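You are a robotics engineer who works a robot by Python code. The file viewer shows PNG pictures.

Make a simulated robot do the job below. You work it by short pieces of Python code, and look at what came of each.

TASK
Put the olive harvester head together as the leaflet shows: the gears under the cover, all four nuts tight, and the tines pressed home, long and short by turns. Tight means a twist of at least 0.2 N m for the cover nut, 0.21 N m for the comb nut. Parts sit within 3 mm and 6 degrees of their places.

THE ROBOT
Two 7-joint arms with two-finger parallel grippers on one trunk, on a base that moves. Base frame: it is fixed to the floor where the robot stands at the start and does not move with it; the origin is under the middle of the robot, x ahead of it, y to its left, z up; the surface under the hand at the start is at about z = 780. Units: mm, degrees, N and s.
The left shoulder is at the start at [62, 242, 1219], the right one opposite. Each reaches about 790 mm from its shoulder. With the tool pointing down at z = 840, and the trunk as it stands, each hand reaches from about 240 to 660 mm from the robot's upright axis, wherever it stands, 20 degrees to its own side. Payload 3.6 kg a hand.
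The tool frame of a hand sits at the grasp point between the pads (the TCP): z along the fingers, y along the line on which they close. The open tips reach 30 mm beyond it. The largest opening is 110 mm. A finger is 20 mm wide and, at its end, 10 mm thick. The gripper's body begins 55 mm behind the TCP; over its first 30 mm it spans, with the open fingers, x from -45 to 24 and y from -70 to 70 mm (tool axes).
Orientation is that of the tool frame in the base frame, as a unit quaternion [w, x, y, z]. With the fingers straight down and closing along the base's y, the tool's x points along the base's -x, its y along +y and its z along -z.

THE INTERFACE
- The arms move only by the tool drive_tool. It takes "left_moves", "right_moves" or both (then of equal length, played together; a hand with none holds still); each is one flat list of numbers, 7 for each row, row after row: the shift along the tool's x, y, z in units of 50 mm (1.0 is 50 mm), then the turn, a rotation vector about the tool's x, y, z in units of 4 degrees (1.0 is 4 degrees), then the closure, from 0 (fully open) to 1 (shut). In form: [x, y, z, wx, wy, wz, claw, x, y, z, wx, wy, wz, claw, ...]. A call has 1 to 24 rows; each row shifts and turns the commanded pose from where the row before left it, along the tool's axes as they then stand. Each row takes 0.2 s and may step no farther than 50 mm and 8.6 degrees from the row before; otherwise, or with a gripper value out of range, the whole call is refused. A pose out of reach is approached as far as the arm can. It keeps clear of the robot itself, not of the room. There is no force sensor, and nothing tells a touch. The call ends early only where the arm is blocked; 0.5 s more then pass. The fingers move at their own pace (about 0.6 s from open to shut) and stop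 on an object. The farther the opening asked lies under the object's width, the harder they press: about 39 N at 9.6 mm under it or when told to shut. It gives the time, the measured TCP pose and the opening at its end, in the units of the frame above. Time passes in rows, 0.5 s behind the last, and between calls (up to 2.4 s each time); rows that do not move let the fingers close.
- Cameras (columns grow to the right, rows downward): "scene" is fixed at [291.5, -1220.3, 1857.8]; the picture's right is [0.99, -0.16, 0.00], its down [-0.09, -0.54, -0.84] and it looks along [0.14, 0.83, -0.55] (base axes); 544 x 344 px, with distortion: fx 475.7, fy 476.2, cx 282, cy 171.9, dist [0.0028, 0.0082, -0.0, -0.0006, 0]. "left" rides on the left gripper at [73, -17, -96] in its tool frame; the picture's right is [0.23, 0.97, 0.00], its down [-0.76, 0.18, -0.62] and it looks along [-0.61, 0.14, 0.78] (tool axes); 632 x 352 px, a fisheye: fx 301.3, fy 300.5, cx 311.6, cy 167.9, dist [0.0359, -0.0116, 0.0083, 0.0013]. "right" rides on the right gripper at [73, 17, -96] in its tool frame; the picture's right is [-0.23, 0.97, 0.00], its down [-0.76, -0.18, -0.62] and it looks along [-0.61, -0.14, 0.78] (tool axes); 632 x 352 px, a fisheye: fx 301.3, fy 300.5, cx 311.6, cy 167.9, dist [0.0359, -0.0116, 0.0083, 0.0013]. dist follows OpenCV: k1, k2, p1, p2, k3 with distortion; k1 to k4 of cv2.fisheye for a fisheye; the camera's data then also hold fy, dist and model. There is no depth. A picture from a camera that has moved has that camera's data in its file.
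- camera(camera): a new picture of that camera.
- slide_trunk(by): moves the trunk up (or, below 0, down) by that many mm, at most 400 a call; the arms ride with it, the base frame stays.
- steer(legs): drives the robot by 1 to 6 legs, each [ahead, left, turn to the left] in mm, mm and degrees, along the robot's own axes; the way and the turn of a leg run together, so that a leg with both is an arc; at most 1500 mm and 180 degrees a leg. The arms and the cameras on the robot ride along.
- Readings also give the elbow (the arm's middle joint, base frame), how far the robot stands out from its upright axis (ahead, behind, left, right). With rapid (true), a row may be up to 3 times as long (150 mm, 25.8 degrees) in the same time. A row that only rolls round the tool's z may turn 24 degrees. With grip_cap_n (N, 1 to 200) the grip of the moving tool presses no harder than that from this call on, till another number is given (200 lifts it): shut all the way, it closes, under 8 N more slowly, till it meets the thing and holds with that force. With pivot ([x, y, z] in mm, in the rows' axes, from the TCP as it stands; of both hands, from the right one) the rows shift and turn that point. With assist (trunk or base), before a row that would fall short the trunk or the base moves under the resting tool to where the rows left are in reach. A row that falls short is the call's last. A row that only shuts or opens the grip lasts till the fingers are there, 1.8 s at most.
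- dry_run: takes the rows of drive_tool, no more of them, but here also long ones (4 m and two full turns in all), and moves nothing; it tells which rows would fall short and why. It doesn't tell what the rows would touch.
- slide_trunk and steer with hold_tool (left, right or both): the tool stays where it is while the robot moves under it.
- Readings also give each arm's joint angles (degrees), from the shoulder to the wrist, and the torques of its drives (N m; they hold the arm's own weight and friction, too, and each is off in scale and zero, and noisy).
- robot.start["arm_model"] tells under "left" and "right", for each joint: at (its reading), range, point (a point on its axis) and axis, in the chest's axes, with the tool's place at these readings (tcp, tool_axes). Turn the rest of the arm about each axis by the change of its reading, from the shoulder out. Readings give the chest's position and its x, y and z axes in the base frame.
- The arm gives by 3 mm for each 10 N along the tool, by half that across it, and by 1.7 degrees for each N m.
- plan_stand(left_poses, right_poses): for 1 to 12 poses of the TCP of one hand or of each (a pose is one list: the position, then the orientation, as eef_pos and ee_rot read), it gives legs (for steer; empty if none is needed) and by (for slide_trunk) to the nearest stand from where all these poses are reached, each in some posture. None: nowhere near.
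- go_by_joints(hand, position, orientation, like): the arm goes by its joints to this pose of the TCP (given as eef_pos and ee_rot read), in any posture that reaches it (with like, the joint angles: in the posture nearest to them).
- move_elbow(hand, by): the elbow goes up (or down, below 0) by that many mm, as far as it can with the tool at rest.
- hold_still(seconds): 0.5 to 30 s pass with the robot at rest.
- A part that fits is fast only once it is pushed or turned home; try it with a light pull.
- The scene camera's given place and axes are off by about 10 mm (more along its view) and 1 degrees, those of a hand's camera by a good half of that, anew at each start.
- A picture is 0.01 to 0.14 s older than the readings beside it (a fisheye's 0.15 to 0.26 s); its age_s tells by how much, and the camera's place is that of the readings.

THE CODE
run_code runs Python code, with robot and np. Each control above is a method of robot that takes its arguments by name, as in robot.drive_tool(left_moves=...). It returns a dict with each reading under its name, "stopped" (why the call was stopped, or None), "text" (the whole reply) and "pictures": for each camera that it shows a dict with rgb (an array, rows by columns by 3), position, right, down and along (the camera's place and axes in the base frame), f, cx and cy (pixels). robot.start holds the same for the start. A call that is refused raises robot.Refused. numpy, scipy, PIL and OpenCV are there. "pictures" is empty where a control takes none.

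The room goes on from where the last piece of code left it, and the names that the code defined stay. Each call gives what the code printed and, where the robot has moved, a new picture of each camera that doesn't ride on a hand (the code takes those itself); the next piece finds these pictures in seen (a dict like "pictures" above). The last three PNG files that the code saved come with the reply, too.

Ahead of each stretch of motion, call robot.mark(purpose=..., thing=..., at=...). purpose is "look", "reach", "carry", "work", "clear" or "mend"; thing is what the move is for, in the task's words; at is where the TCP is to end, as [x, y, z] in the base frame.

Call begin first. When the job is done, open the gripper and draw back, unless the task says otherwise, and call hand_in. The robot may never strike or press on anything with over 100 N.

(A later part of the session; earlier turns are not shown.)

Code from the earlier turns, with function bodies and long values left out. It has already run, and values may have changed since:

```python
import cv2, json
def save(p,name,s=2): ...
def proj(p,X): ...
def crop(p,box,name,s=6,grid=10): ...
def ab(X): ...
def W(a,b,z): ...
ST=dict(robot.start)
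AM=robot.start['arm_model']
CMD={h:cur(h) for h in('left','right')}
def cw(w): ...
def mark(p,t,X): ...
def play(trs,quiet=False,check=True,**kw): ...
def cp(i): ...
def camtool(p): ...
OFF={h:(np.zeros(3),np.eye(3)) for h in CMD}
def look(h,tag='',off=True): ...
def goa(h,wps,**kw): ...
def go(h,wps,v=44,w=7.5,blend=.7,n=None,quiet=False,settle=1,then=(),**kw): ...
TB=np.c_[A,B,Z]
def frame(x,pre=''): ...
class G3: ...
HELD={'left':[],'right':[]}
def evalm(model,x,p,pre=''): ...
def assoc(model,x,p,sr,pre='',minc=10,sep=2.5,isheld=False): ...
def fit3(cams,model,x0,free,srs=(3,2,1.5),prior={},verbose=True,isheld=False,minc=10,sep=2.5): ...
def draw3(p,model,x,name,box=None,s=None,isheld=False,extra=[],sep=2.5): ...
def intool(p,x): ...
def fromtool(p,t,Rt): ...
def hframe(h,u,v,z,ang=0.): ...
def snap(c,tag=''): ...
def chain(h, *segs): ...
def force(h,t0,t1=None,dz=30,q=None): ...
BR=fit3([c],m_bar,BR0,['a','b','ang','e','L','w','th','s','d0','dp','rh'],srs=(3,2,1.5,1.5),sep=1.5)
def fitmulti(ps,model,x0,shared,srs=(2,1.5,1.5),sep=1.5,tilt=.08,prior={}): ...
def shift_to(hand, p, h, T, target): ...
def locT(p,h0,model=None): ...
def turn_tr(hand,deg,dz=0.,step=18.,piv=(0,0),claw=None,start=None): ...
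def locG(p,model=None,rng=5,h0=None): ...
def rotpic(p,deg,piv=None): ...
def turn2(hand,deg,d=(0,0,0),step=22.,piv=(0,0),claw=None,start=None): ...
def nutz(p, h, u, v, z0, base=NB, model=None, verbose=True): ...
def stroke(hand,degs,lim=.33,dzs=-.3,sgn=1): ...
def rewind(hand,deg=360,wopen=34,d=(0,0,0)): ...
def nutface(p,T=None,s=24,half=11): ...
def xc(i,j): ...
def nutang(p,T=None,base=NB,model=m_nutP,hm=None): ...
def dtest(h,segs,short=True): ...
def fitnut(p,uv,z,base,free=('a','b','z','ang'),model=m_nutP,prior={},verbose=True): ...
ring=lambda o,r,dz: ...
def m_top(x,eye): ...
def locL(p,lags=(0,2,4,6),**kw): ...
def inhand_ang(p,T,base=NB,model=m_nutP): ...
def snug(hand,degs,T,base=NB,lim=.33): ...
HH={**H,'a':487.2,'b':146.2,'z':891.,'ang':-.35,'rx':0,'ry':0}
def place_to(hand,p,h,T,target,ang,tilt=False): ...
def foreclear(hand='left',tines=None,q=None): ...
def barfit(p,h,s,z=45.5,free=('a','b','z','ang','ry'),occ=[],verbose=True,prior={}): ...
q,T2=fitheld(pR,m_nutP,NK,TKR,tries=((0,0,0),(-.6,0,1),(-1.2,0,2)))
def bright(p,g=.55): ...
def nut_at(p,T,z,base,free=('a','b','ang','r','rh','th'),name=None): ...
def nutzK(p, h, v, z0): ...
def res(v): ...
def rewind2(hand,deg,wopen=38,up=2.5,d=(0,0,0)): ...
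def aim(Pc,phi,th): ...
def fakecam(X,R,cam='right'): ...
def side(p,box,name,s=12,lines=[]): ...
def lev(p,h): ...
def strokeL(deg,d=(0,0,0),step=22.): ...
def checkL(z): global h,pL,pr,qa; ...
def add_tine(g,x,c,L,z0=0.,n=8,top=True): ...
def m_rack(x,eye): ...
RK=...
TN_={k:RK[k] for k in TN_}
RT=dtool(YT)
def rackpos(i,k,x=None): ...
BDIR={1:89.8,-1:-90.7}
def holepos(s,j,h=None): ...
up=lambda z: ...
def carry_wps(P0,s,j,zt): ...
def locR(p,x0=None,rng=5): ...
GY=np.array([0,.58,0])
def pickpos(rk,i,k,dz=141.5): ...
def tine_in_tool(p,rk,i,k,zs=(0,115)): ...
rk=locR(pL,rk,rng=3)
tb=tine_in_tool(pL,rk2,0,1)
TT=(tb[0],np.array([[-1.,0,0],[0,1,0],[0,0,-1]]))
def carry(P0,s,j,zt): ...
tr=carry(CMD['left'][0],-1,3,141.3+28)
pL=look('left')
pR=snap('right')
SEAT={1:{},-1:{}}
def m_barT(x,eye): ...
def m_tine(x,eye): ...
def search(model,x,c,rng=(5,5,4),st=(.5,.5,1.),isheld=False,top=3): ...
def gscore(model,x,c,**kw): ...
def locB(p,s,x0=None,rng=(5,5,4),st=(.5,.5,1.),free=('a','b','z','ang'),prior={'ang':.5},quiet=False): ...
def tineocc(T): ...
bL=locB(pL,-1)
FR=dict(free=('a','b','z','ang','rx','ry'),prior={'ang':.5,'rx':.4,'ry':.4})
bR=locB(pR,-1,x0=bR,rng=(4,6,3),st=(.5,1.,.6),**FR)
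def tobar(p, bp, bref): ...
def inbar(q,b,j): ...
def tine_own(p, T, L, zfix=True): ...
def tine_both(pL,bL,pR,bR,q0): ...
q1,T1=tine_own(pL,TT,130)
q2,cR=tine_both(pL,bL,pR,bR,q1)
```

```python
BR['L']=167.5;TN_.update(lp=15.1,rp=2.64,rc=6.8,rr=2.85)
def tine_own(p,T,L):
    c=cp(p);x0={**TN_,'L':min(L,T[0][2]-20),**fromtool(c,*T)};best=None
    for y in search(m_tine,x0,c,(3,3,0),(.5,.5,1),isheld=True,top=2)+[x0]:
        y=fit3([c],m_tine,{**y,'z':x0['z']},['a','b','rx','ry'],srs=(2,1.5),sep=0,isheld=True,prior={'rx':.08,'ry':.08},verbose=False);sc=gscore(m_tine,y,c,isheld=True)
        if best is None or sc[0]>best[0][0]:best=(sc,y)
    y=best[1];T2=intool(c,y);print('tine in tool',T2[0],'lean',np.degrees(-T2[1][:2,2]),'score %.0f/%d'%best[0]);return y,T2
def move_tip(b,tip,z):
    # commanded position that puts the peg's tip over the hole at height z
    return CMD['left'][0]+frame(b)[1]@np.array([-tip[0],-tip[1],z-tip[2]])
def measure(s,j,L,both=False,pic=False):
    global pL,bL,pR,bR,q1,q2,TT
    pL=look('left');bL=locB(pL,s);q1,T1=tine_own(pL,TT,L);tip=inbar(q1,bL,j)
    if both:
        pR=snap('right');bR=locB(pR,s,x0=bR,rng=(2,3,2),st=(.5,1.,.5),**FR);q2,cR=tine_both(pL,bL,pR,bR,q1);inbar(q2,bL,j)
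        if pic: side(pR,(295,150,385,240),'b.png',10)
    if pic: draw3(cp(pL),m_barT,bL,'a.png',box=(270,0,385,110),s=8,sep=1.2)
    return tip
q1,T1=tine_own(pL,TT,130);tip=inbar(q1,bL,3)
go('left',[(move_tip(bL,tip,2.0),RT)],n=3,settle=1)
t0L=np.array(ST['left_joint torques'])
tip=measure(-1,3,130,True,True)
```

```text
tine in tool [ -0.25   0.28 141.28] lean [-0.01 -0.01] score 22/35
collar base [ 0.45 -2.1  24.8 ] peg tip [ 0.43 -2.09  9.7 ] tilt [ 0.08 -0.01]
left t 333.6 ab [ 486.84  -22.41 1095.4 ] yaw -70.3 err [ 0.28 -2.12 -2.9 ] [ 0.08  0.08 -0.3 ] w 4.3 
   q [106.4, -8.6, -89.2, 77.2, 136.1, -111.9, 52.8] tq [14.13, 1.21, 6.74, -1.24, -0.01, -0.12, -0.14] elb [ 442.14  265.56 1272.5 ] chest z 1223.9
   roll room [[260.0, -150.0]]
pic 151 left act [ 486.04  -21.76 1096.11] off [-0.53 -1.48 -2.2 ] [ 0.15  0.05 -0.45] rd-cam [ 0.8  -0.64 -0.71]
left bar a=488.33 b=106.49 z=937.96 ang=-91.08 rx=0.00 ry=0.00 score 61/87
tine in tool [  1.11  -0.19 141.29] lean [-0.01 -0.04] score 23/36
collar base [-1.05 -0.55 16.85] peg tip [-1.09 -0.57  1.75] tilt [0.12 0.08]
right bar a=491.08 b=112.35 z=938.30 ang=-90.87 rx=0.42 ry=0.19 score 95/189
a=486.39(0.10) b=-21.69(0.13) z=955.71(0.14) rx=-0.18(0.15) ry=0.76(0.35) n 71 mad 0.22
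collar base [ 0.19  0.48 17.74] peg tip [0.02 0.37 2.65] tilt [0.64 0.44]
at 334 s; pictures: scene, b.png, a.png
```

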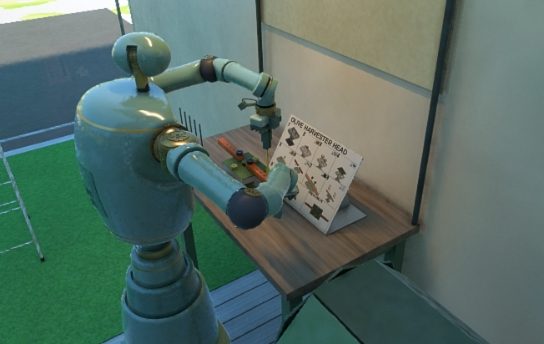

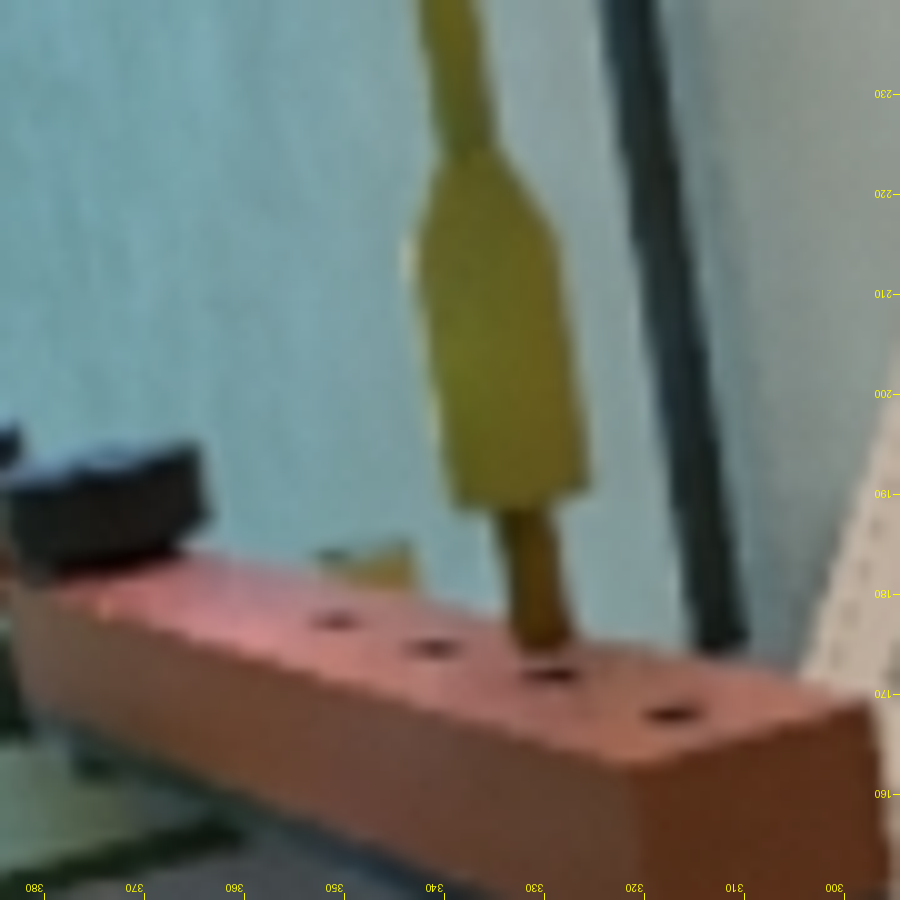

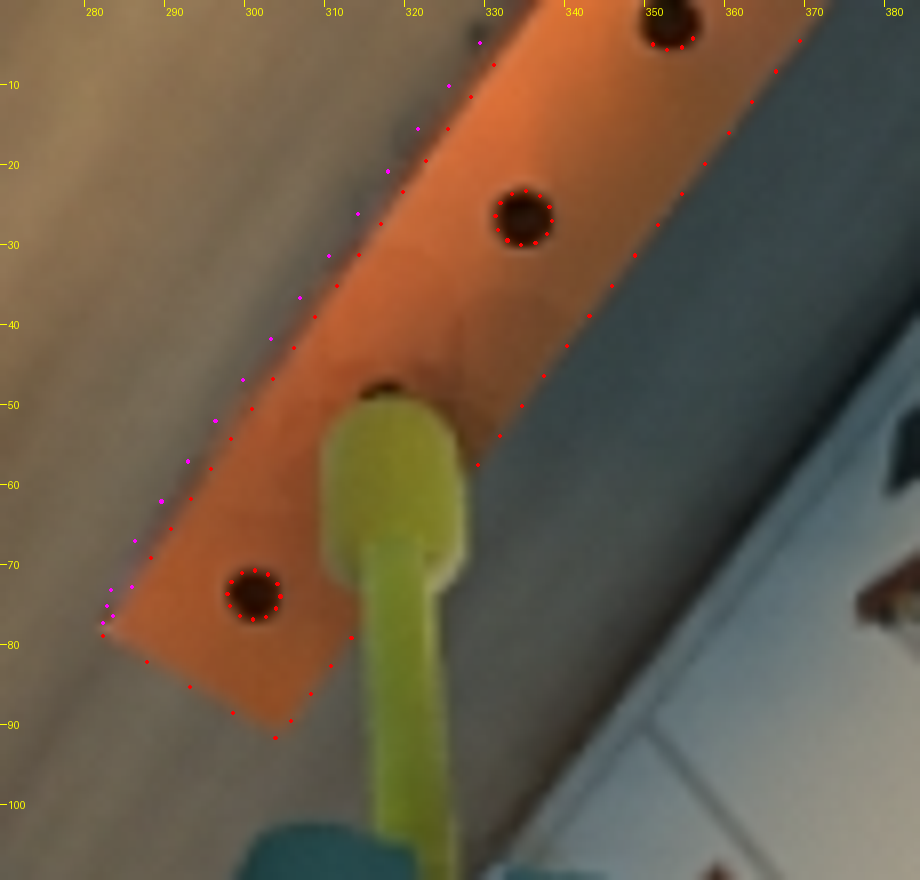

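```python
TT=(np.array([-.2,.25,140.8]),TT[1])
def tip_now(p,b,j,T):
    q={**TN_,**fromtool(cp(p),*T)};return inbar(q,b,j)
tip=tip_now(pL,bL,3,TT)
mark('work','short tine',CMD['left'][0]-up(19))
go('left',[(move_tip(bL,tip,-7.),RT)],n=3,settle=1)
force('left',t0L,dz=150)
pL=look('left');bL=locB(pL,-1);tip=tip_now(pL,bL,3,TT);pR=snap('right');side(pR,(295,150,385,240),'b.png',10)
```

```text
collar base [ 0.01  0.32 17.34] peg tip [-0.03  0.31  2.24] tilt [0.15 0.05]
left t 334.5 ab [ 486.68  -21.56 1088.2 ] yaw -70.1 err [ 0.42 -1.25 -0.86] [ 0.32 -0.01 -0.15] w 4.3 
   q [105.6, -8.8, -89.6, 77.3, 135.1, -111.4, 52.7] tq [12.84, 0.37, 5.97, -1.17, 0.06, 0.03, -0.17] elb [ 442.23  264.09 1269.1 ] chest z 1223.9
   roll room [[260.0, -150.0]]
force on the world (a,b,z) [-0.2 -0.5 -3.4] resid [-0.05 -0.43  0.07 -0.12  0.   -0.01 -0.03]
pic 153 left act [ 486.1   -22.23 1088.96] off [-0.16 -1.92 -0.1 ] [ 0.42 -0.03 -0.41] rd-cam [ 0.57  0.67 -0.76]
left bar a=489.31 b=106.36 z=936.56 ang=-91.17 rx=0.00 ry=0.00 score 64/90
collar base [-0.3  -0.22 11.59] peg tip [-0.42 -0.22 -3.51] tilt [ 0.42 -0.02]
at 335 s; pictures: scene, b.png
```

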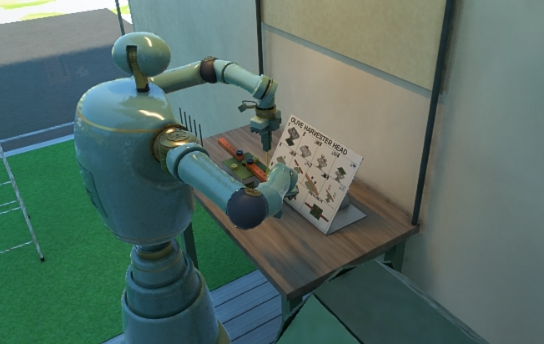

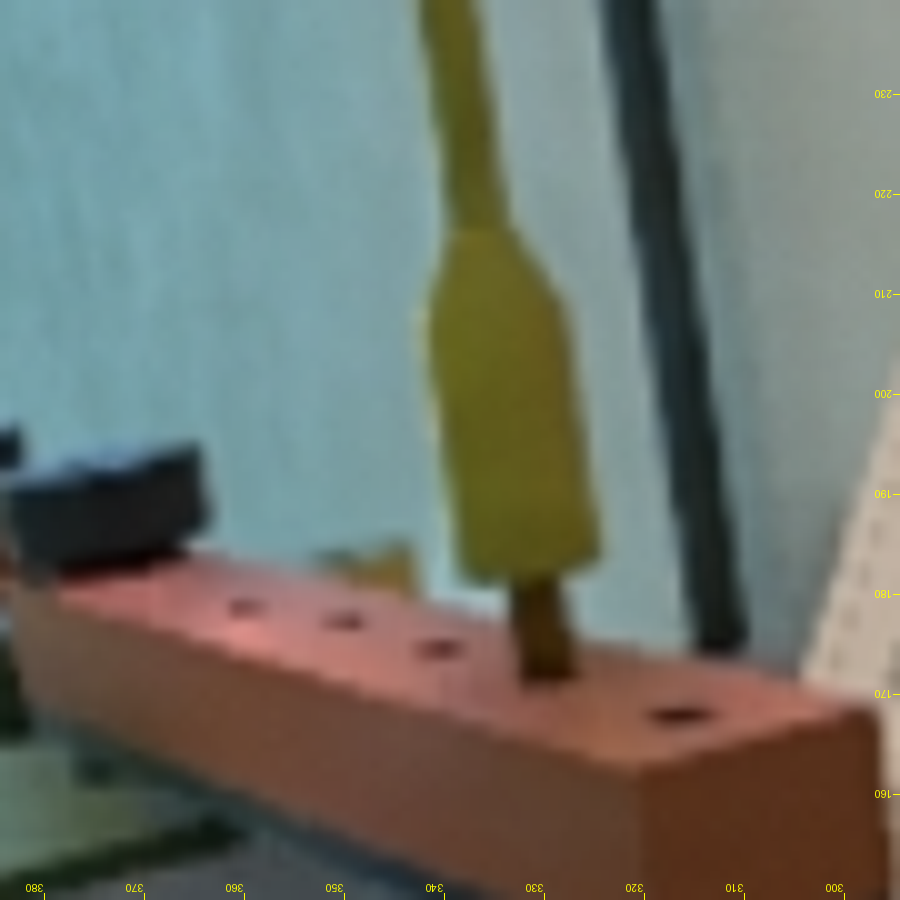

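```python
go('left',[(CMD['left'][0]-up(13),RT)],n=3,settle=1)
force('left',t0L,dz=150)
pL=look('left');bL=locB(pL,-1);tip=tip_now(pL,bL,3,TT);pR=snap('right');side(pR,(295,150,385,240),'b.png',10);crop(pL,(295,35,350,125),'a.png',10,10)
```

```text
left t 335.5 ab [ 486.71  -21.25 1078.1 ] yaw -70.1 err [ 0.45 -0.94  2.04] [ 0.33  0.15 -0.15] w 4.3 
   q [104.4, -8.7, -90.1, 77.6, 133.6, -110.5, 52.3] tq [10.4, 0.86, 4.23, -0.51, -0.2, 0.13, -0.2] elb [ 441.48  266.3  1263.1 ] chest z 1223.9
   roll room [[250.0, -150.0]]
force on the world (a,b,z) [  0.6  -1.3 -10.6] resid [-0.23  0.35  0.27  0.49 -0.01  0.   -0.06]
pic 155 left act [ 485.64  -21.59 1078.88] off [-0.62 -1.28  2.82] [ 0.3  -0.   -0.33] rd-cam [ 1.08  0.34 -0.78]
left bar a=488.42 b=106.70 z=935.53 ang=-91.07 rx=0.00 ry=0.00 score 61/90
collar base [-0.31 -0.1   2.55] peg tip [ -0.39  -0.1  -12.55] tilt [0.3 0. ]
at 336 s; pictures: scene, b.png, a.png
```

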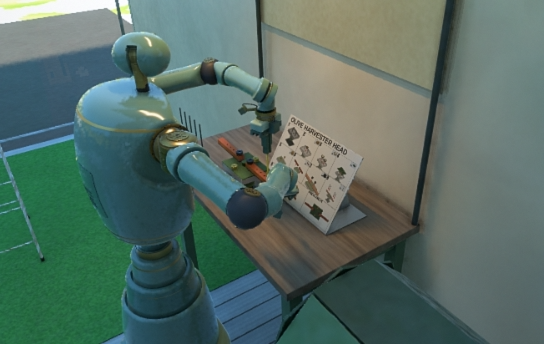

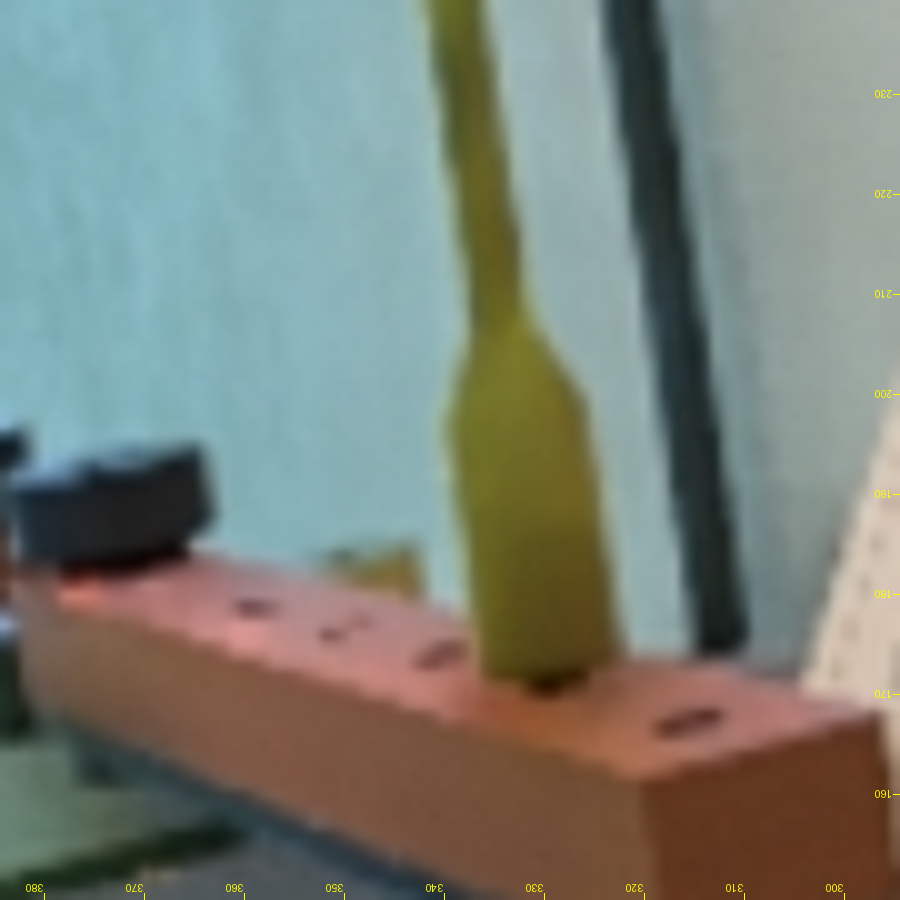

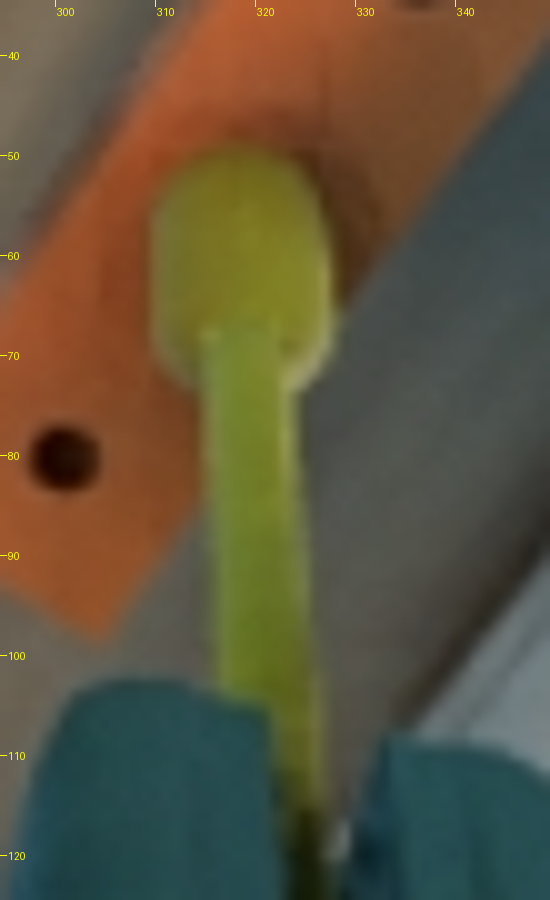

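```python
go('left',[(CMD['left'][0]-up(6),RT)],n=2,settle=1)
force('left',t0L,dz=150)
pL=look('left');bL=locB(pL,-1);tip=tip_now(pL,bL,3,TT);pR=snap('right');side(pR,(295,150,385,240),'b.png',10);crop(pL,(295,35,350,125),'a.png',10,10)
```

```text
left t 336.2 ab [ 486.18  -20.24 1077.7 ] yaw -70.3 err [-0.08  0.07  7.64] [ 0.16 -0.17 -0.3 ] w 4.3 
   q [104.2, -8.5, -90.1, 77.9, 133.1, -110.2, 52.4] tq [7.36, -0.41, 0.52, -0.09, 0.03, 0.22, -0.14] elb [ 445.94  264.27 1264.1 ] chest z 1223.4
   roll room [[250.0, -150.0]]
force on the world (a,b,z) [ -0.   -1.3 -20.9] resid [ 0.53 -0.24 -0.35  0.36 -0.01  0.    0.  ]
pic 157 left act [ 484.78  -20.62 1076.77] off [-1.48 -0.31  6.71] [ 0.2  -0.11 -0.34] rd-cam [1.4  0.38 0.93]
left bar a=488.13 b=107.38 z=934.89 ang=-91.09 rx=0.00 ry=0.00 score 66/92
collar base [-0.37 -0.34  1.09] peg tip [ -0.42  -0.31 -14.01] tilt [ 0.21 -0.11]
at 336 s; pictures: scene, b.png, a.png
```

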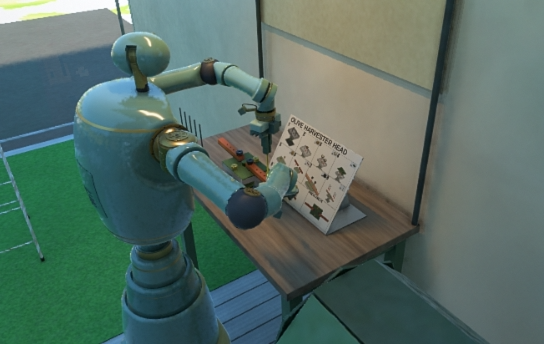

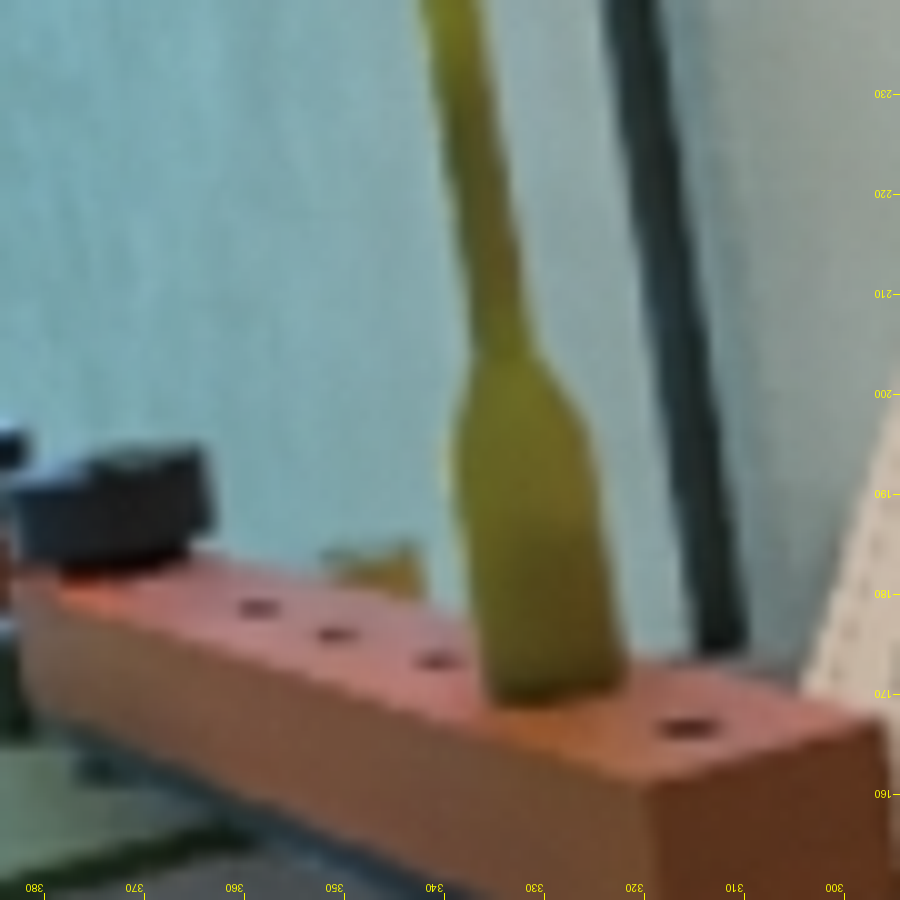

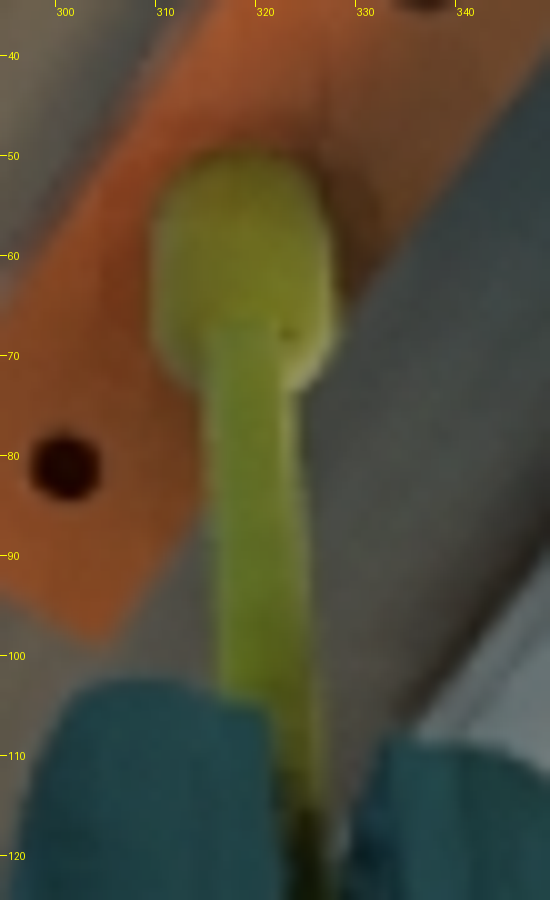

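```python
def gapR(j,L,T=None):
    global pR,bR
    pR=snap('right');bR=locB(pR,-1,x0=bR,rng=(2,3,2.5),st=(.5,1.,.5),**FR)
    o,R=frame(bR);P=ab(o+R@np.array([50+26*j,0,0.]));x={**TN_,'L':70.,'a':P[0],'b':P[1],'z':P[2]+.3,'ang':0.,'rx':0.,'ry':0.};best=None;c=cp(pR)
    for dz in(0,1,2.5):
        q=fit3([c],m_tine,{**x,'z':x['z']+dz},['a','z','rx','ry'],srs=(2,1.5),sep=0,prior={'rx':.5,'ry':.5},verbose=False);sc=gscore(m_tine,q,c)
        if best is None or sc[0]>best[0][0]:best=(sc,q)
    print('   side view, score %.0f/%d'%best[0],end=' ');inbar(best[1],bR,j)
gapR(3,130)
zP=CMD['left'][0].copy()
go('left',[(zP+up(12.2),RT)],n=3,settle=1)
force('left',t0L,dz=150)
pL=look('left');bL=locB(pL,-1);tip=tip_now(pL,bL,3,TT);gapR(3,130);side(pR,(295,150,385,240),'b.png',10)
```

```text
right bar a=494.02 b=112.27 z=935.90 ang=-92.09 rx=0.50 ry=-0.21 score 92/189
   side view, score 33/44 collar base [ 0.03 -0.66  0.47] peg tip [  0.    -0.77 -14.63] tilt [0.08 0.42]
left t 337.1 ab [ 486.29  -21.94 1078.3 ] yaw -70.3 err [ 0.03 -1.63 -3.96] [ 0.4 -0.1 -0.3] w 4.3 
   q [104.8, -8.6, -90.2, 78.1, 133.7, -110.3, 52.7] tq [15.9, 0.13, 9.69, -1.35, 0.28, 0.07, -0.17] elb [ 441.38  264.15 1263.7 ] chest z 1224.2
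   roll room [[250.0, -150.0]]
force on the world (a,b,z) [-0.9 -0.4  7.3] resid [-0.52 -1.03  0.54 -0.06 -0.01 -0.03 -0.03]
pic 160 left act [ 486.03  -20.81 1080.24] off [-0.23 -0.5  -2.02] [ 0.33 -0.13 -0.38] rd-cam [ 0.26 -1.13 -1.94]
left bar a=489.36 b=107.75 z=938.87 ang=-91.02 rx=0.00 ry=0.00 score 65/90
collar base [-0.11 -0.42  0.56] peg tip [ -0.2   -0.39 -14.54] tilt [ 0.33 -0.13]
right bar a=493.37 b=112.68 z=936.11 ang=-91.88 rx=0.60 ry=-0.45 score 92/189
   side view, score 32/42 collar base [ 0.01 -0.31  0.21] peg tip [ -0.09  -0.48 -14.89] tilt [0.39 0.65]
at 337 s; pictures: scene, b.png
```

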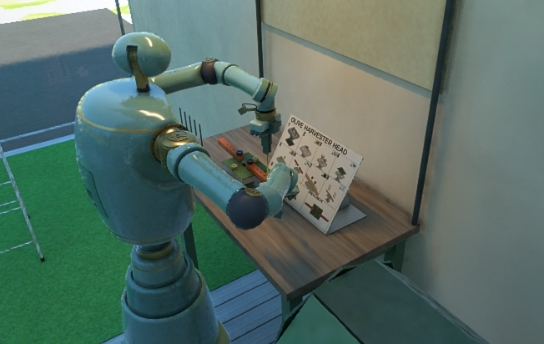

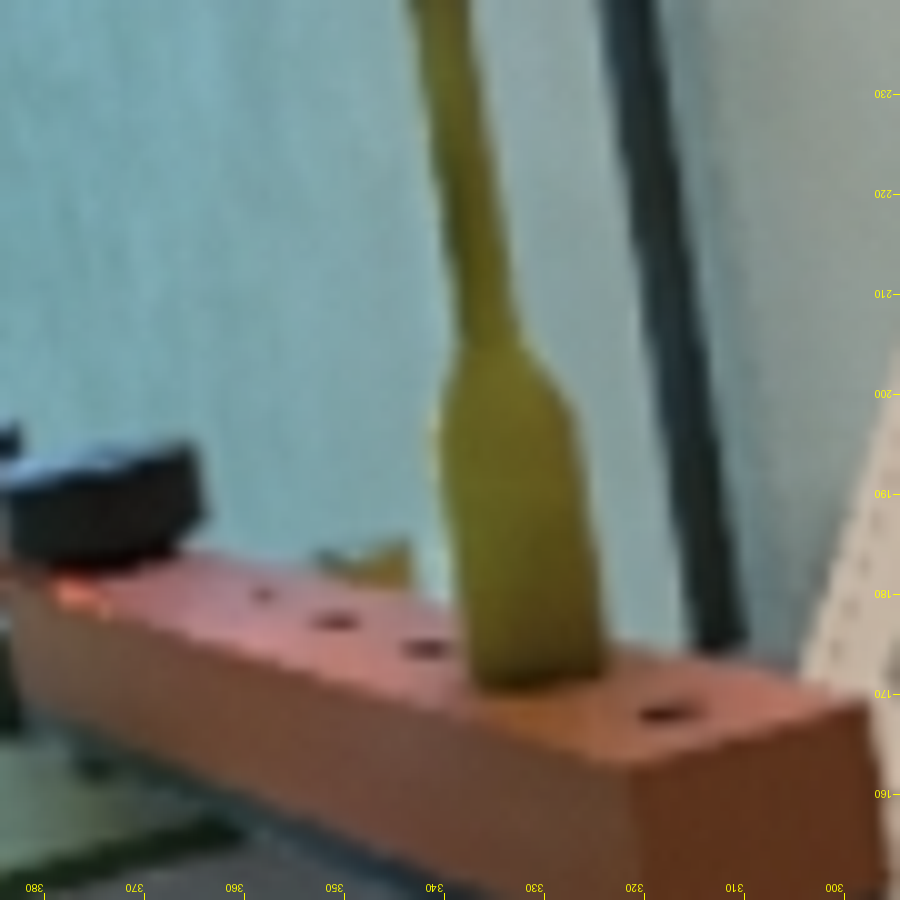

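```python
SEAT[-1][3]=TN_['Ls'];RK['have']=[t for t in RK['have'] if t!=(0,1)];RK.update(a=382.4,b=422.7,z=800.1)
def fetch(i,k,rise,thing):
    global pL,rk
    X,R=CMD['left'];x=ab(X);P=pickpos(RK,i,k,147.5)+W(-1.,0,0);p=ab(P);OFF['left']=(np.zeros(3),np.eye(3))
    wps=[(X+up(rise),RT,cw(22))];zt=max(x[2]+rise,1120)
    if x[1]<290: wps+=[(W(438,x[1]+75,zt+4),RT)]
    wps+=[(W(min(p[0]+12,432),max(min(p[1]-60,430),x[1]+60),1098 if x[1]<290 else zt-20),RT),(P+up(88),RT),(P,RT,None,36)]
    tr=chain('left',('g',cw(22)),('m',wps,dict(v=46,blend=.6)),('s',1))
    T=np.array([ab(t[0]) for t in tr])
    # check: fingertips against the standing tines
    worst=99;D=np.concatenate([np.linspace(T[n],T[n+1],8) for n in range(len(T)-1)])
    tops=[(ab(rackpos(a,b))[:2],RK['z']+(RK['Ls'] if a==0 and b>0 else RK['Ll'])) for a,b in RK['have'] if(a,b)!=(i,k)]+[(ab(holepos(s,j))[:2],937+L) for s in SEAT for j,L in SEAT[s].items()]
    Rl=(TB.T@RT)[:2,:2]
    for c,zt_ in tops:
        if np.linalg.norm(c-x[:2])<5: D_=D[np.linalg.norm(D[:,:2]-x[:2],axis=1)>6]
        else: D_=D
        l=(c-D_[:,:2])@Rl;dxy=np.maximum(np.abs(l[:,0])-10,np.abs(l[:,1])-26)-2.8;worst=min(worst,np.maximum(dxy,D_[:,2]-35-zt_).min())
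    print('least finger clearance %.0f'%worst);assert worst>5
    mark('reach',thing,pickpos(RK,i,k));play({'left':tr});HELD['left']=[]
    pL=look('left');rk=locR(pL);tine_in_tool(pL,rk,i,k)
def grasp(i,k):
    global pL,rk,TT
    goa('left',[(pickpos(rk,i,k,141.5),RT,cw(14))],n=2,settle=0,then=(1.0,))
    pL=look('left');rk=locR(pL,rk,rng=3);tb=tine_in_tool(pL,rk,i,k);TT=(tb[0]-[0,0,.4],TT[1]);RK['have']=[t for t in RK['have'] if t!=(i,k)];HELD['left']=tineocc(TT)
fetch(0,2,42,'short tine');save(pL,'a.png',2)
```

```text
least finger clearance 3
Traceback (most recent call last):
  File "code198", line 25, in <module>
    fetch(0,2,42,'short tine');save(pL,'a.png',2)
    ~~~~~^^^^^^^^^^^^^^^^^^^^^
  File "code198", line 18, in fetch
    print('least finger clearance %.0f'%worst);assert worst>5
                                                      ^^^^^^^
AssertionError
at 337 s; pictures: none, as the robot has not moved
```

```python
fetch(0,2,56,'short tine');save(pL,'a.png',2)
```

```text
least finger clearance 11
left t 341.8 ab [381.37 522.38 944.5 ] yaw -70.6 err [ 0.11 -0.12 -3.1 ] [ 0.16 -0.17 -0.55] w 21.9 
   q [87.2, 96.6, -99.4, 129.4, 104.6, -89.1, -9.3] tq [3.59, 0.99, 5.77, 0.44, -0.09, -0.06, -0.18] elb [ 134.86  655.71 1217.6 ] chest z 1222.2
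   roll room [[160.0, -180.0]]
pic 162 left act [380.41 523.1  945.66] off [-0.84  0.6  -1.94] [ 0.06 -0.03 -0.37] rd-cam [ 0.96 -0.71 -1.16]
rack a=382.29 b=423.25 z=799.78 ang=-0.27 rx=-0.15 ry=-0.00 inl 152 220
collar base in tool [ -0.76   2.12 146.14] rod at the pads [-0.38  2.33 31.15]
at 342 s; pictures: scene, a.png
```

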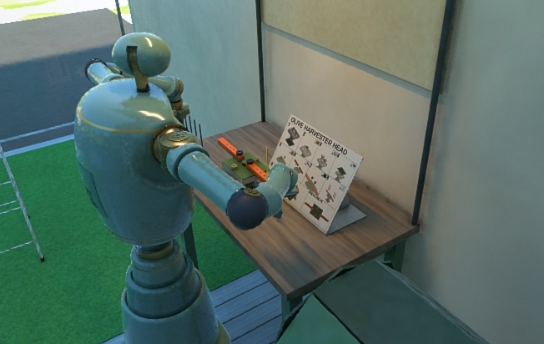

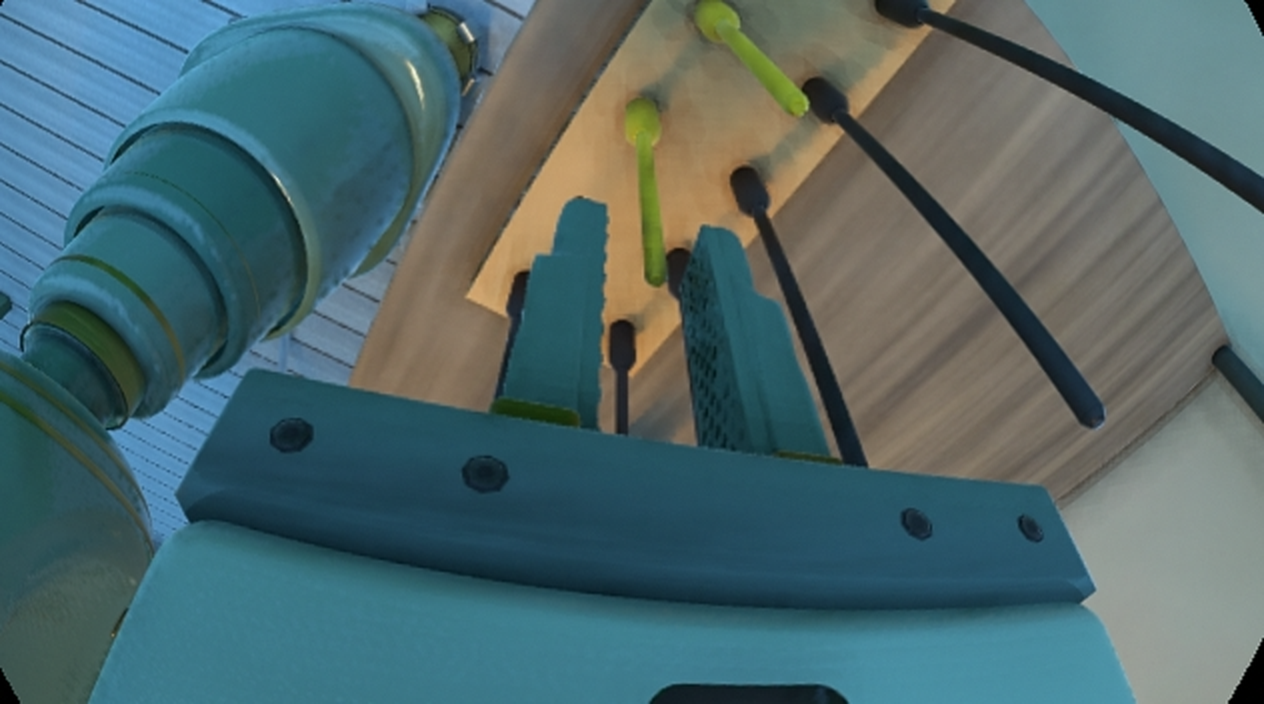

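```python
CORR={-1:np.array([1.6,.3,3.]),1:np.array([.8,0,3.])}
def bring(s,j,thing,zc=23.):
    global pL,bL,TT,t0L
    P0=CMD['left'][0];Hh=holepos(s,j)+W(*CORR[s]);hb=ab(Hh);p0=ab(P0);Xe=Hh+up(zc)-RT@TT[0];OFF['left']=(np.zeros(3),np.eye(3))
    tops=[(ab(rackpos(a,b))[:2],RK['z']+(RK['Ls'] if a==0 and b>0 else RK['Ll'])) for a,b in RK['have']]+[(ab(holepos(s_,j_))[:2],937+L) for s_ in SEAT for j_,L in SEAT[s_].items()]
    inway=[c for c,z in tops if z<1000 and z>960 and c[1]<p0[1]+1 and c[0]>p0[0]-20]
    zl=216 if inway else 160
    wps=[(P0+up(24),RT,None,16),(P0+up(zl),RT),(W(max(p0[0],405),min(p0[1]-70,380) if inway else min(p0[1]-50,395),p0[2]+zl+12),RT)]
    near=[j_ for j_ in SEAT[s] if abs(j_-j)==1]
    if near: wps+=[(W(450,hb[1]+(12 if hb[1]>300 else 20),ab(Xe)[2]+16),RT),(W(hb[0]-14,hb[1]+1,ab(Xe)[2]+8),RT,None,30)]
    elif hb[1]<300: wps+=[(W(448,hb[1]+45,ab(Xe)[2]+26),RT),(Xe+up(7),RT)]
    else: wps+=[(Xe+W(-8,8,10),RT)]
    wps+=[(Xe,RT,None,20)]
    tr=chain('left',('m',wps,dict(v=46,blend=.55)),('s',2));T=np.array([p0]+[ab(t[0]) for t in tr]);D=np.concatenate([np.linspace(T[n],T[n+1],10) for n in range(len(T)-1)])
    Rl=(TB.T@RT)[:2,:2];w1=w2=99
    for c,zt_ in tops:
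        d=np.linalg.norm(c-D[:,:2],axis=1);w1=min(w1,np.maximum(d-9.7,D[:,2]-160-zt_).min())
        l=(c-D[:,:2])@Rl;w2=min(w2,np.maximum(np.maximum(np.abs(l[:,0])-10,np.abs(l[:,1])-18)-2.8,D[:,2]-35-zt_).min())
    print('least clearance: tine %.0f fingers %.0f'%(w1,w2),'rows',len(tr));assert min(w1,w2)>5
    mark('carry',thing,Hh-RT@TT[0]);play({'left':tr});t0L=np.array(ST['left_joint torques'])
    pL=look('left');bL=locB(pL,s);q,T2=tine_own(pL,TT,130)
    return q,T2
grasp(0,2)
q,T2=bring(-1,1,'short tine');inbar(q,bL,1);tip=tip_now(pL,bL,1,TT)
draw3(cp(pL),m_barT,bL,'a.png',box=(250,0,385,130),s=7,sep=1.2);pR=snap('right');side(pR,(300,150,390,240),'b.png',9)
```

```text
left t 342.9 ab [383.61 522.24 940.5 ] yaw -69.8 err [ 0.55 -0.21 -2.45] [ 0.22 -0.04 -0.16] w 3.8 
   q [86.7, 95.8, -99.8, 128.7, 103.9, -88.2, -8.8] tq [4.27, 1.59, 6.06, 0.57, 0.04, -0.18, -0.19] elb [ 142.77  655.95 1217.3 ] chest z 1222.2
   roll room [[160.0, -180.0]]
pic 163 left act [383.64 522.28 941.71] off [ 0.59 -0.17 -1.25] [ 0.29 -0.1  -0.27] rd-cam [-0.03 -0.04 -1.21]
rack a=383.16 b=423.49 z=800.26 ang=-0.36 rx=-0.01 ry=-0.06 inl 134 202
collar base in tool [  0.63   0.2  141.48] rod at the pads [ 1.07  0.37 26.48]
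least clearance: tine 16 fingers 31 rows 21
Traceback (most recent call last):
  File "code200", line 24, in <module>
    q,T2=bring(-1,1,'short tine');inbar(q,bL,1);tip=tip_now(pL,bL,1,TT)
         ~~~~~^^^^^^^^^^^^^^^^^^^
  File "code200", line 20, in bring
    mark('carry',thing,Hh-RT@TT[0]);play({'left':tr});t0L=np.array(ST['left_joint torques'])
                                    ~~~~^^^^^^^^^^^^^
  File "code13", line 9, in play
    if 'every row is in reach' not in tx: raise RuntimeError('dry: '+tx)
                                          ^^^^^^^^^^^^^^^^^^^^^^^^^^^^^^
RuntimeError: dry: left hand would fall short: row 14, 15, 16, 17, 18, 19 (row 14: joint 2 at its end (1 is at the shoulder); short by 8.0 mm and 0.0 degrees; another posture of the arm reaches the last pose; with assist the robot looks for a place from which the rows are in reach)
at 343 s; pictures: scene
```

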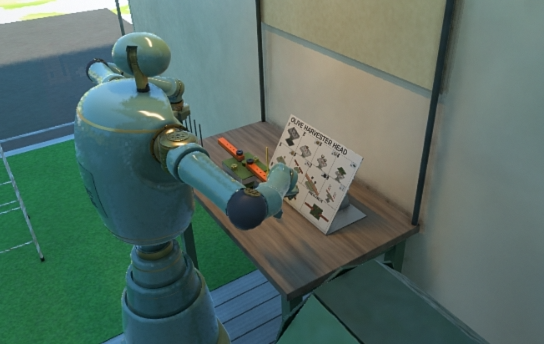

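```python
print(AM['left']['range'],ST['left_joint angles'])
P0=CMD['left'][0];p0=ab(P0);Hh=holepos(-1,1)+W(*CORR[-1]);hb=ab(Hh);Xe=Hh+up(23)-RT@TT[0]
def tryp(name,wps):
    print(name,dtest('left',[('m',wps,dict(v=46,blend=.55))]))
tail=[(W(448,hb[1]+45,ab(Xe)[2]+26),RT),(Xe+up(7),RT),(Xe,RT,None,20)]
for a in(405,425,445,465):
  for z in(1170,):
    tryp(('hi',a,z),[(P0+up(24),RT,None,16),(P0+up(216),RT),(W(a,380,z),RT)]+tail)
for a in(405,430,450):
    tryp(('out first',a),[(P0+up(24),RT,None,16),(P0+up(200),RT),(W(a,p0[1]-20,1170),RT),(W(a+15,380,1168),RT)]+tail)
tryp('between',[(P0+up(24),RT,None,16),(P0+up(70),RT),(W(410,p0[1]-20,1050),RT),(W(411,400,1105),RT),(W(435,330,1125),RT)]+tail)
```

```text
[[-66.0, 170.0], [-23.0, 147.0], [-147.0, 147.0], [2.0, 144.0], [-164.0, 164.0], [-164.0, 164.0], [-172.0, 172.0]] [86.7, 95.8, -99.8, 128.7, 103.9, -88.2, -8.8]
('hi', 405, 1170) at [ 431.  195. 1145.] yaw -70: row 14, 15, 16, 17, 18, 19 (row 14: joint 2 at its end (1 is at the shoulder); short by 8.0 mm and 0.0 degrees; another po
('hi', 425, 1170) at [ 439.  196. 1146.] yaw -70: row 14, 15, 16, 17, 18, 19 (row 14: joint 2 at its end (1 is at the shoulder); short by 7.0 mm and 0.0 degrees; another po
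('hi', 445, 1170) ok
('hi', 465, 1170) ok
('out first', 405) ok
('out first', 430) ok
('out first', 450) ok
between ok
at 343 s; pictures: scene
```

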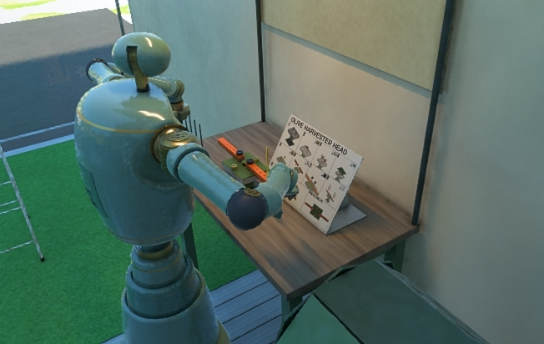

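```python
def bring(s,j,thing,zc=23.):
    global pL,bL,TT,t0L
    P0=CMD['left'][0];Hh=holepos(s,j)+W(*CORR[s]);hb=ab(Hh);p0=ab(P0);Xe=Hh+up(zc)-RT@TT[0];OFF['left']=(np.zeros(3),np.eye(3));ze=ab(Xe)[2]
    tops=[(ab(rackpos(a,b))[:2],RK['z']+(RK['Ls'] if a==0 and b>0 else RK['Ll'])) for a,b in RK['have']]+[(ab(holepos(s_,j_))[:2],937+L) for s_ in SEAT for j_,L in SEAT[s_].items()]
    near=[j_ for j_ in SEAT[s] if abs(j_-j)==1];Rl=(TB.T@RT)[:2,:2];msg=[]
    for zl,am in[(150,448),(185,448),(216,448),(225,448),(216,440),(216,452)]:
        wps=[(P0+up(24),RT,None,16),(P0+up(zl),RT)]
        zm=max(p0[2]+zl+12,ze+24)
        if hb[1]<330 or p0[1]>470: wps+=[(W(am,min(p0[1]-60,385),zm),RT)]
        if near: wps+=[(W(452,hb[1]+12,ze+15),RT),(W(hb[0]-14,hb[1]+1,ze+7),RT,None,30)]
        elif hb[1]<290: wps+=[(W(452,hb[1]+45,ze+26),RT),(Xe+up(7),RT)]
        else: wps+=[(Xe+W(-8,8,10),RT)]
        wps+=[(Xe,RT,None,20)]
        tr=chain('left',('m',wps,dict(v=46,blend=.55)),('s',2));T=np.array([p0]+[ab(t[0]) for t in tr]);D=np.concatenate([np.linspace(T[n],T[n+1],10) for n in range(len(T)-1)]);w1=w2=99
        for c,zt_ in tops:
            d=np.linalg.norm(c-D[:,:2],axis=1);w1=min(w1,np.maximum(d-(9.7 if zt_<1000 else 13.6),D[:,2]-160-zt_).min())
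            l=(c-D[:,:2])@Rl;w2=min(w2,np.maximum(np.maximum(np.abs(l[:,0])-10,np.abs(l[:,1])-18)-2.8,D[:,2]-35-zt_).min())
        ok=min(w1,w2)>7 and dtest('left',[('m',wps,dict(v=46,blend=.55)),('s',2)]);msg.append((zl,am,round(w1),round(w2),ok))
        if ok=='ok':break
    else: raise RuntimeError(str(msg))
    print('path',msg[-1],'rows',len(tr))
    mark('carry',thing,Hh-RT@TT[0]);play({'left':tr});t0L=np.array(ST['left_joint torques'])
    pL=look('left');bL=locB(pL,s);q,T2=tine_own(pL,TT,130)
    return q,T2
q,T2=bring(-1,1,'short tine');inbar(q,bL,1);tip=tip_now(pL,bL,1,TT)
draw3(cp(pL),m_barT,bL,'a.png',box=(250,0,385,130),s=7,sep=1.2);pR=snap('right');side(pR,(300,150,390,240),'b.png',9)
```

```text
path (216, 448, 17, 31, 'ok') rows 21
left t 347.7 ab [ 489.77   30.55 1101.8 ] yaw -70.4 err [ 2.17 -0.61 -1.98] [ 0.16 -0.01 -0.4 ] w 4.2 
   q [108.3, 1.1, -90.3, 87.8, 137.2, -110.3, 52.6] tq [13.46, 1.36, 7.4, -1.18, -0.05, -0.09, -0.18] elb [ 449.17  317.41 1286.2 ] chest z 1222.7
   roll room [[260.0, -150.0]]
pic 164 left act [ 489.45   30.63 1101.71] off [ 1.85 -0.53 -2.07] [ 0.18 -0.01 -0.44] rd-cam [ 0.32 -0.08  0.09]
left bar a=487.17 b=107.45 z=937.59 ang=-91.11 rx=0.00 ry=0.00 score 101/154
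tine in tool [  0.35   0.17 141.08] lean [-0.02 -0.22] score 21/35
collar base [-0.07  3.81 23.04] peg tip [-0.09  3.76  7.94] tilt [0.09 0.2 ]
collar base [-0.32  3.74 23.04] peg tip [-0.37  3.74  7.94] tilt [ 0.18 -0.  ]
at 348 s; pictures: scene, a.png, b.png
```

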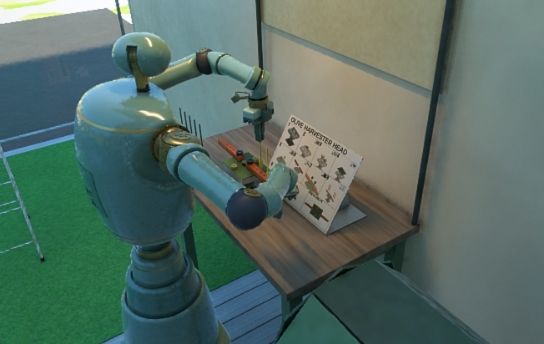

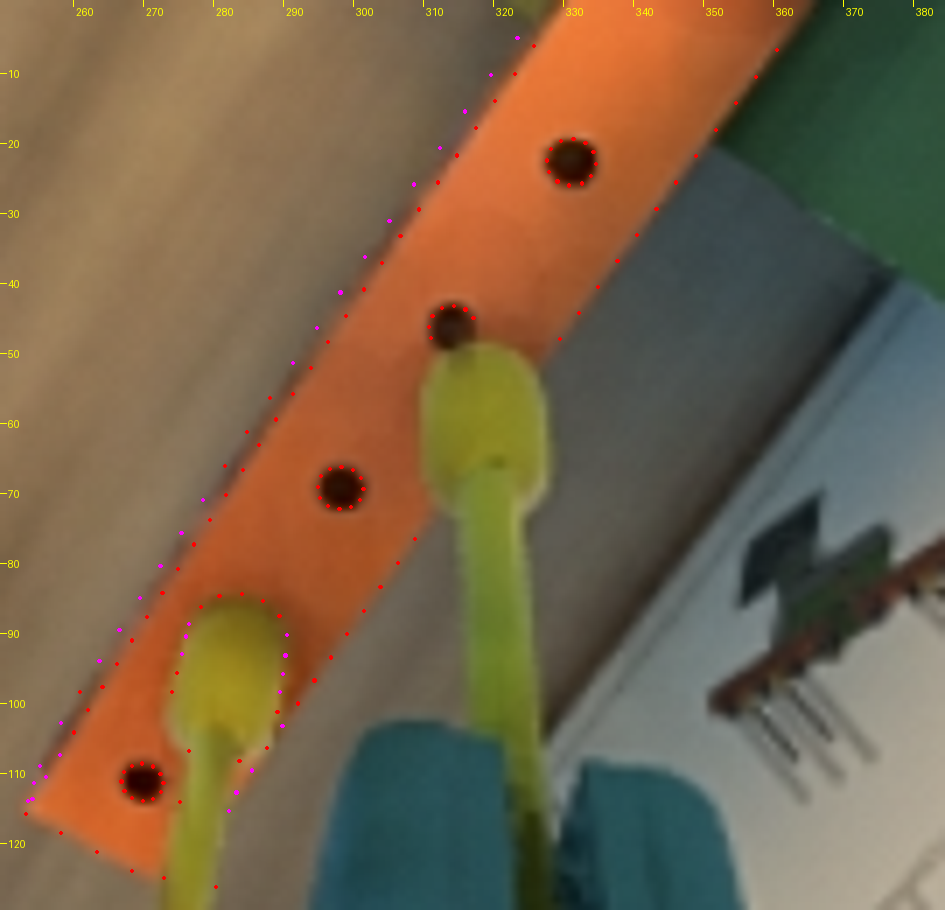

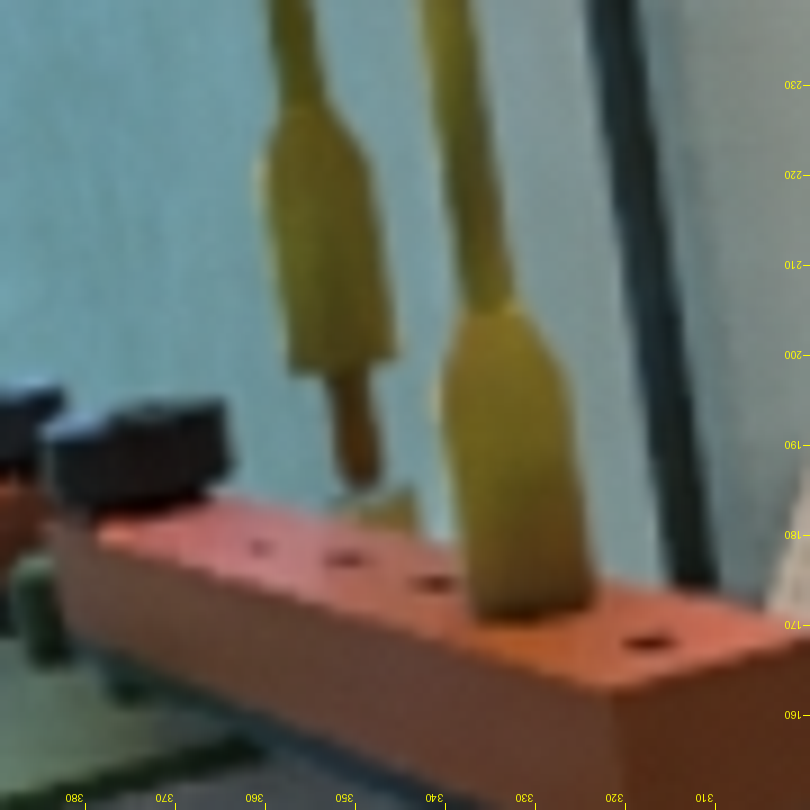

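```python
def setT(T2):
    # take the measured in-hand place where it agrees with the pick's, else say so
    global TT
    d=T2[0]-TT[0]
    if np.linalg.norm(d[:2])<.9: TT=(TT[0]+.5*d,TT[1])
    else: print('   in-hand place differs by',d)
def enter(s,j,tip,zin=-4.2):
    global pL,bL
    X1=move_tip(bL,tip,min(tip[2]-1,4.));X2=move_tip(bL,tip,zin)
    go('left',[(X1,RT,None,4),(X2,RT,None,4.5)],blend=.25,settle=1,quiet=True)
    F=force('left',t0L,dz=150);pL=look('left');bL=locB(pL,s,x0=bL,rng=(3,3,3));return tip_now(pL,bL,j,TT),F
setT(T2);tip=tip_now(pL,bL,1,TT)
mark('work','short tine',CMD['left'][0]-up(23))
tip,F=enter(-1,1,tip);pR=snap('right');side(pR,(300,150,390,240),'b.png',9)
```

```text
collar base [-0.19  3.77 23.04] peg tip [-0.24  3.77  7.94] tilt [ 0.18 -0.  ]
force on the world (a,b,z) [-0.7  0.1 -8.4] resid [ 0.91 -0.2  -0.72 -0.02  0.    0.01  0.08]
pic 166 left act [ 482.35   29.67 1093.82] off [-1.46 -1.33  2.18] [ 0.04 -0.22 -0.4 ] rd-cam [-0.11 -0.2  -1.02]
left bar a=487.80 b=107.06 z=937.61 ang=-91.17 rx=0.00 ry=0.00 score 93/146
collar base [ 0.85 -3.33 15.14] peg tip [ 0.84 -3.27  0.04] tilt [ 0.04 -0.22]
at 349 s; pictures: scene, b.png
```

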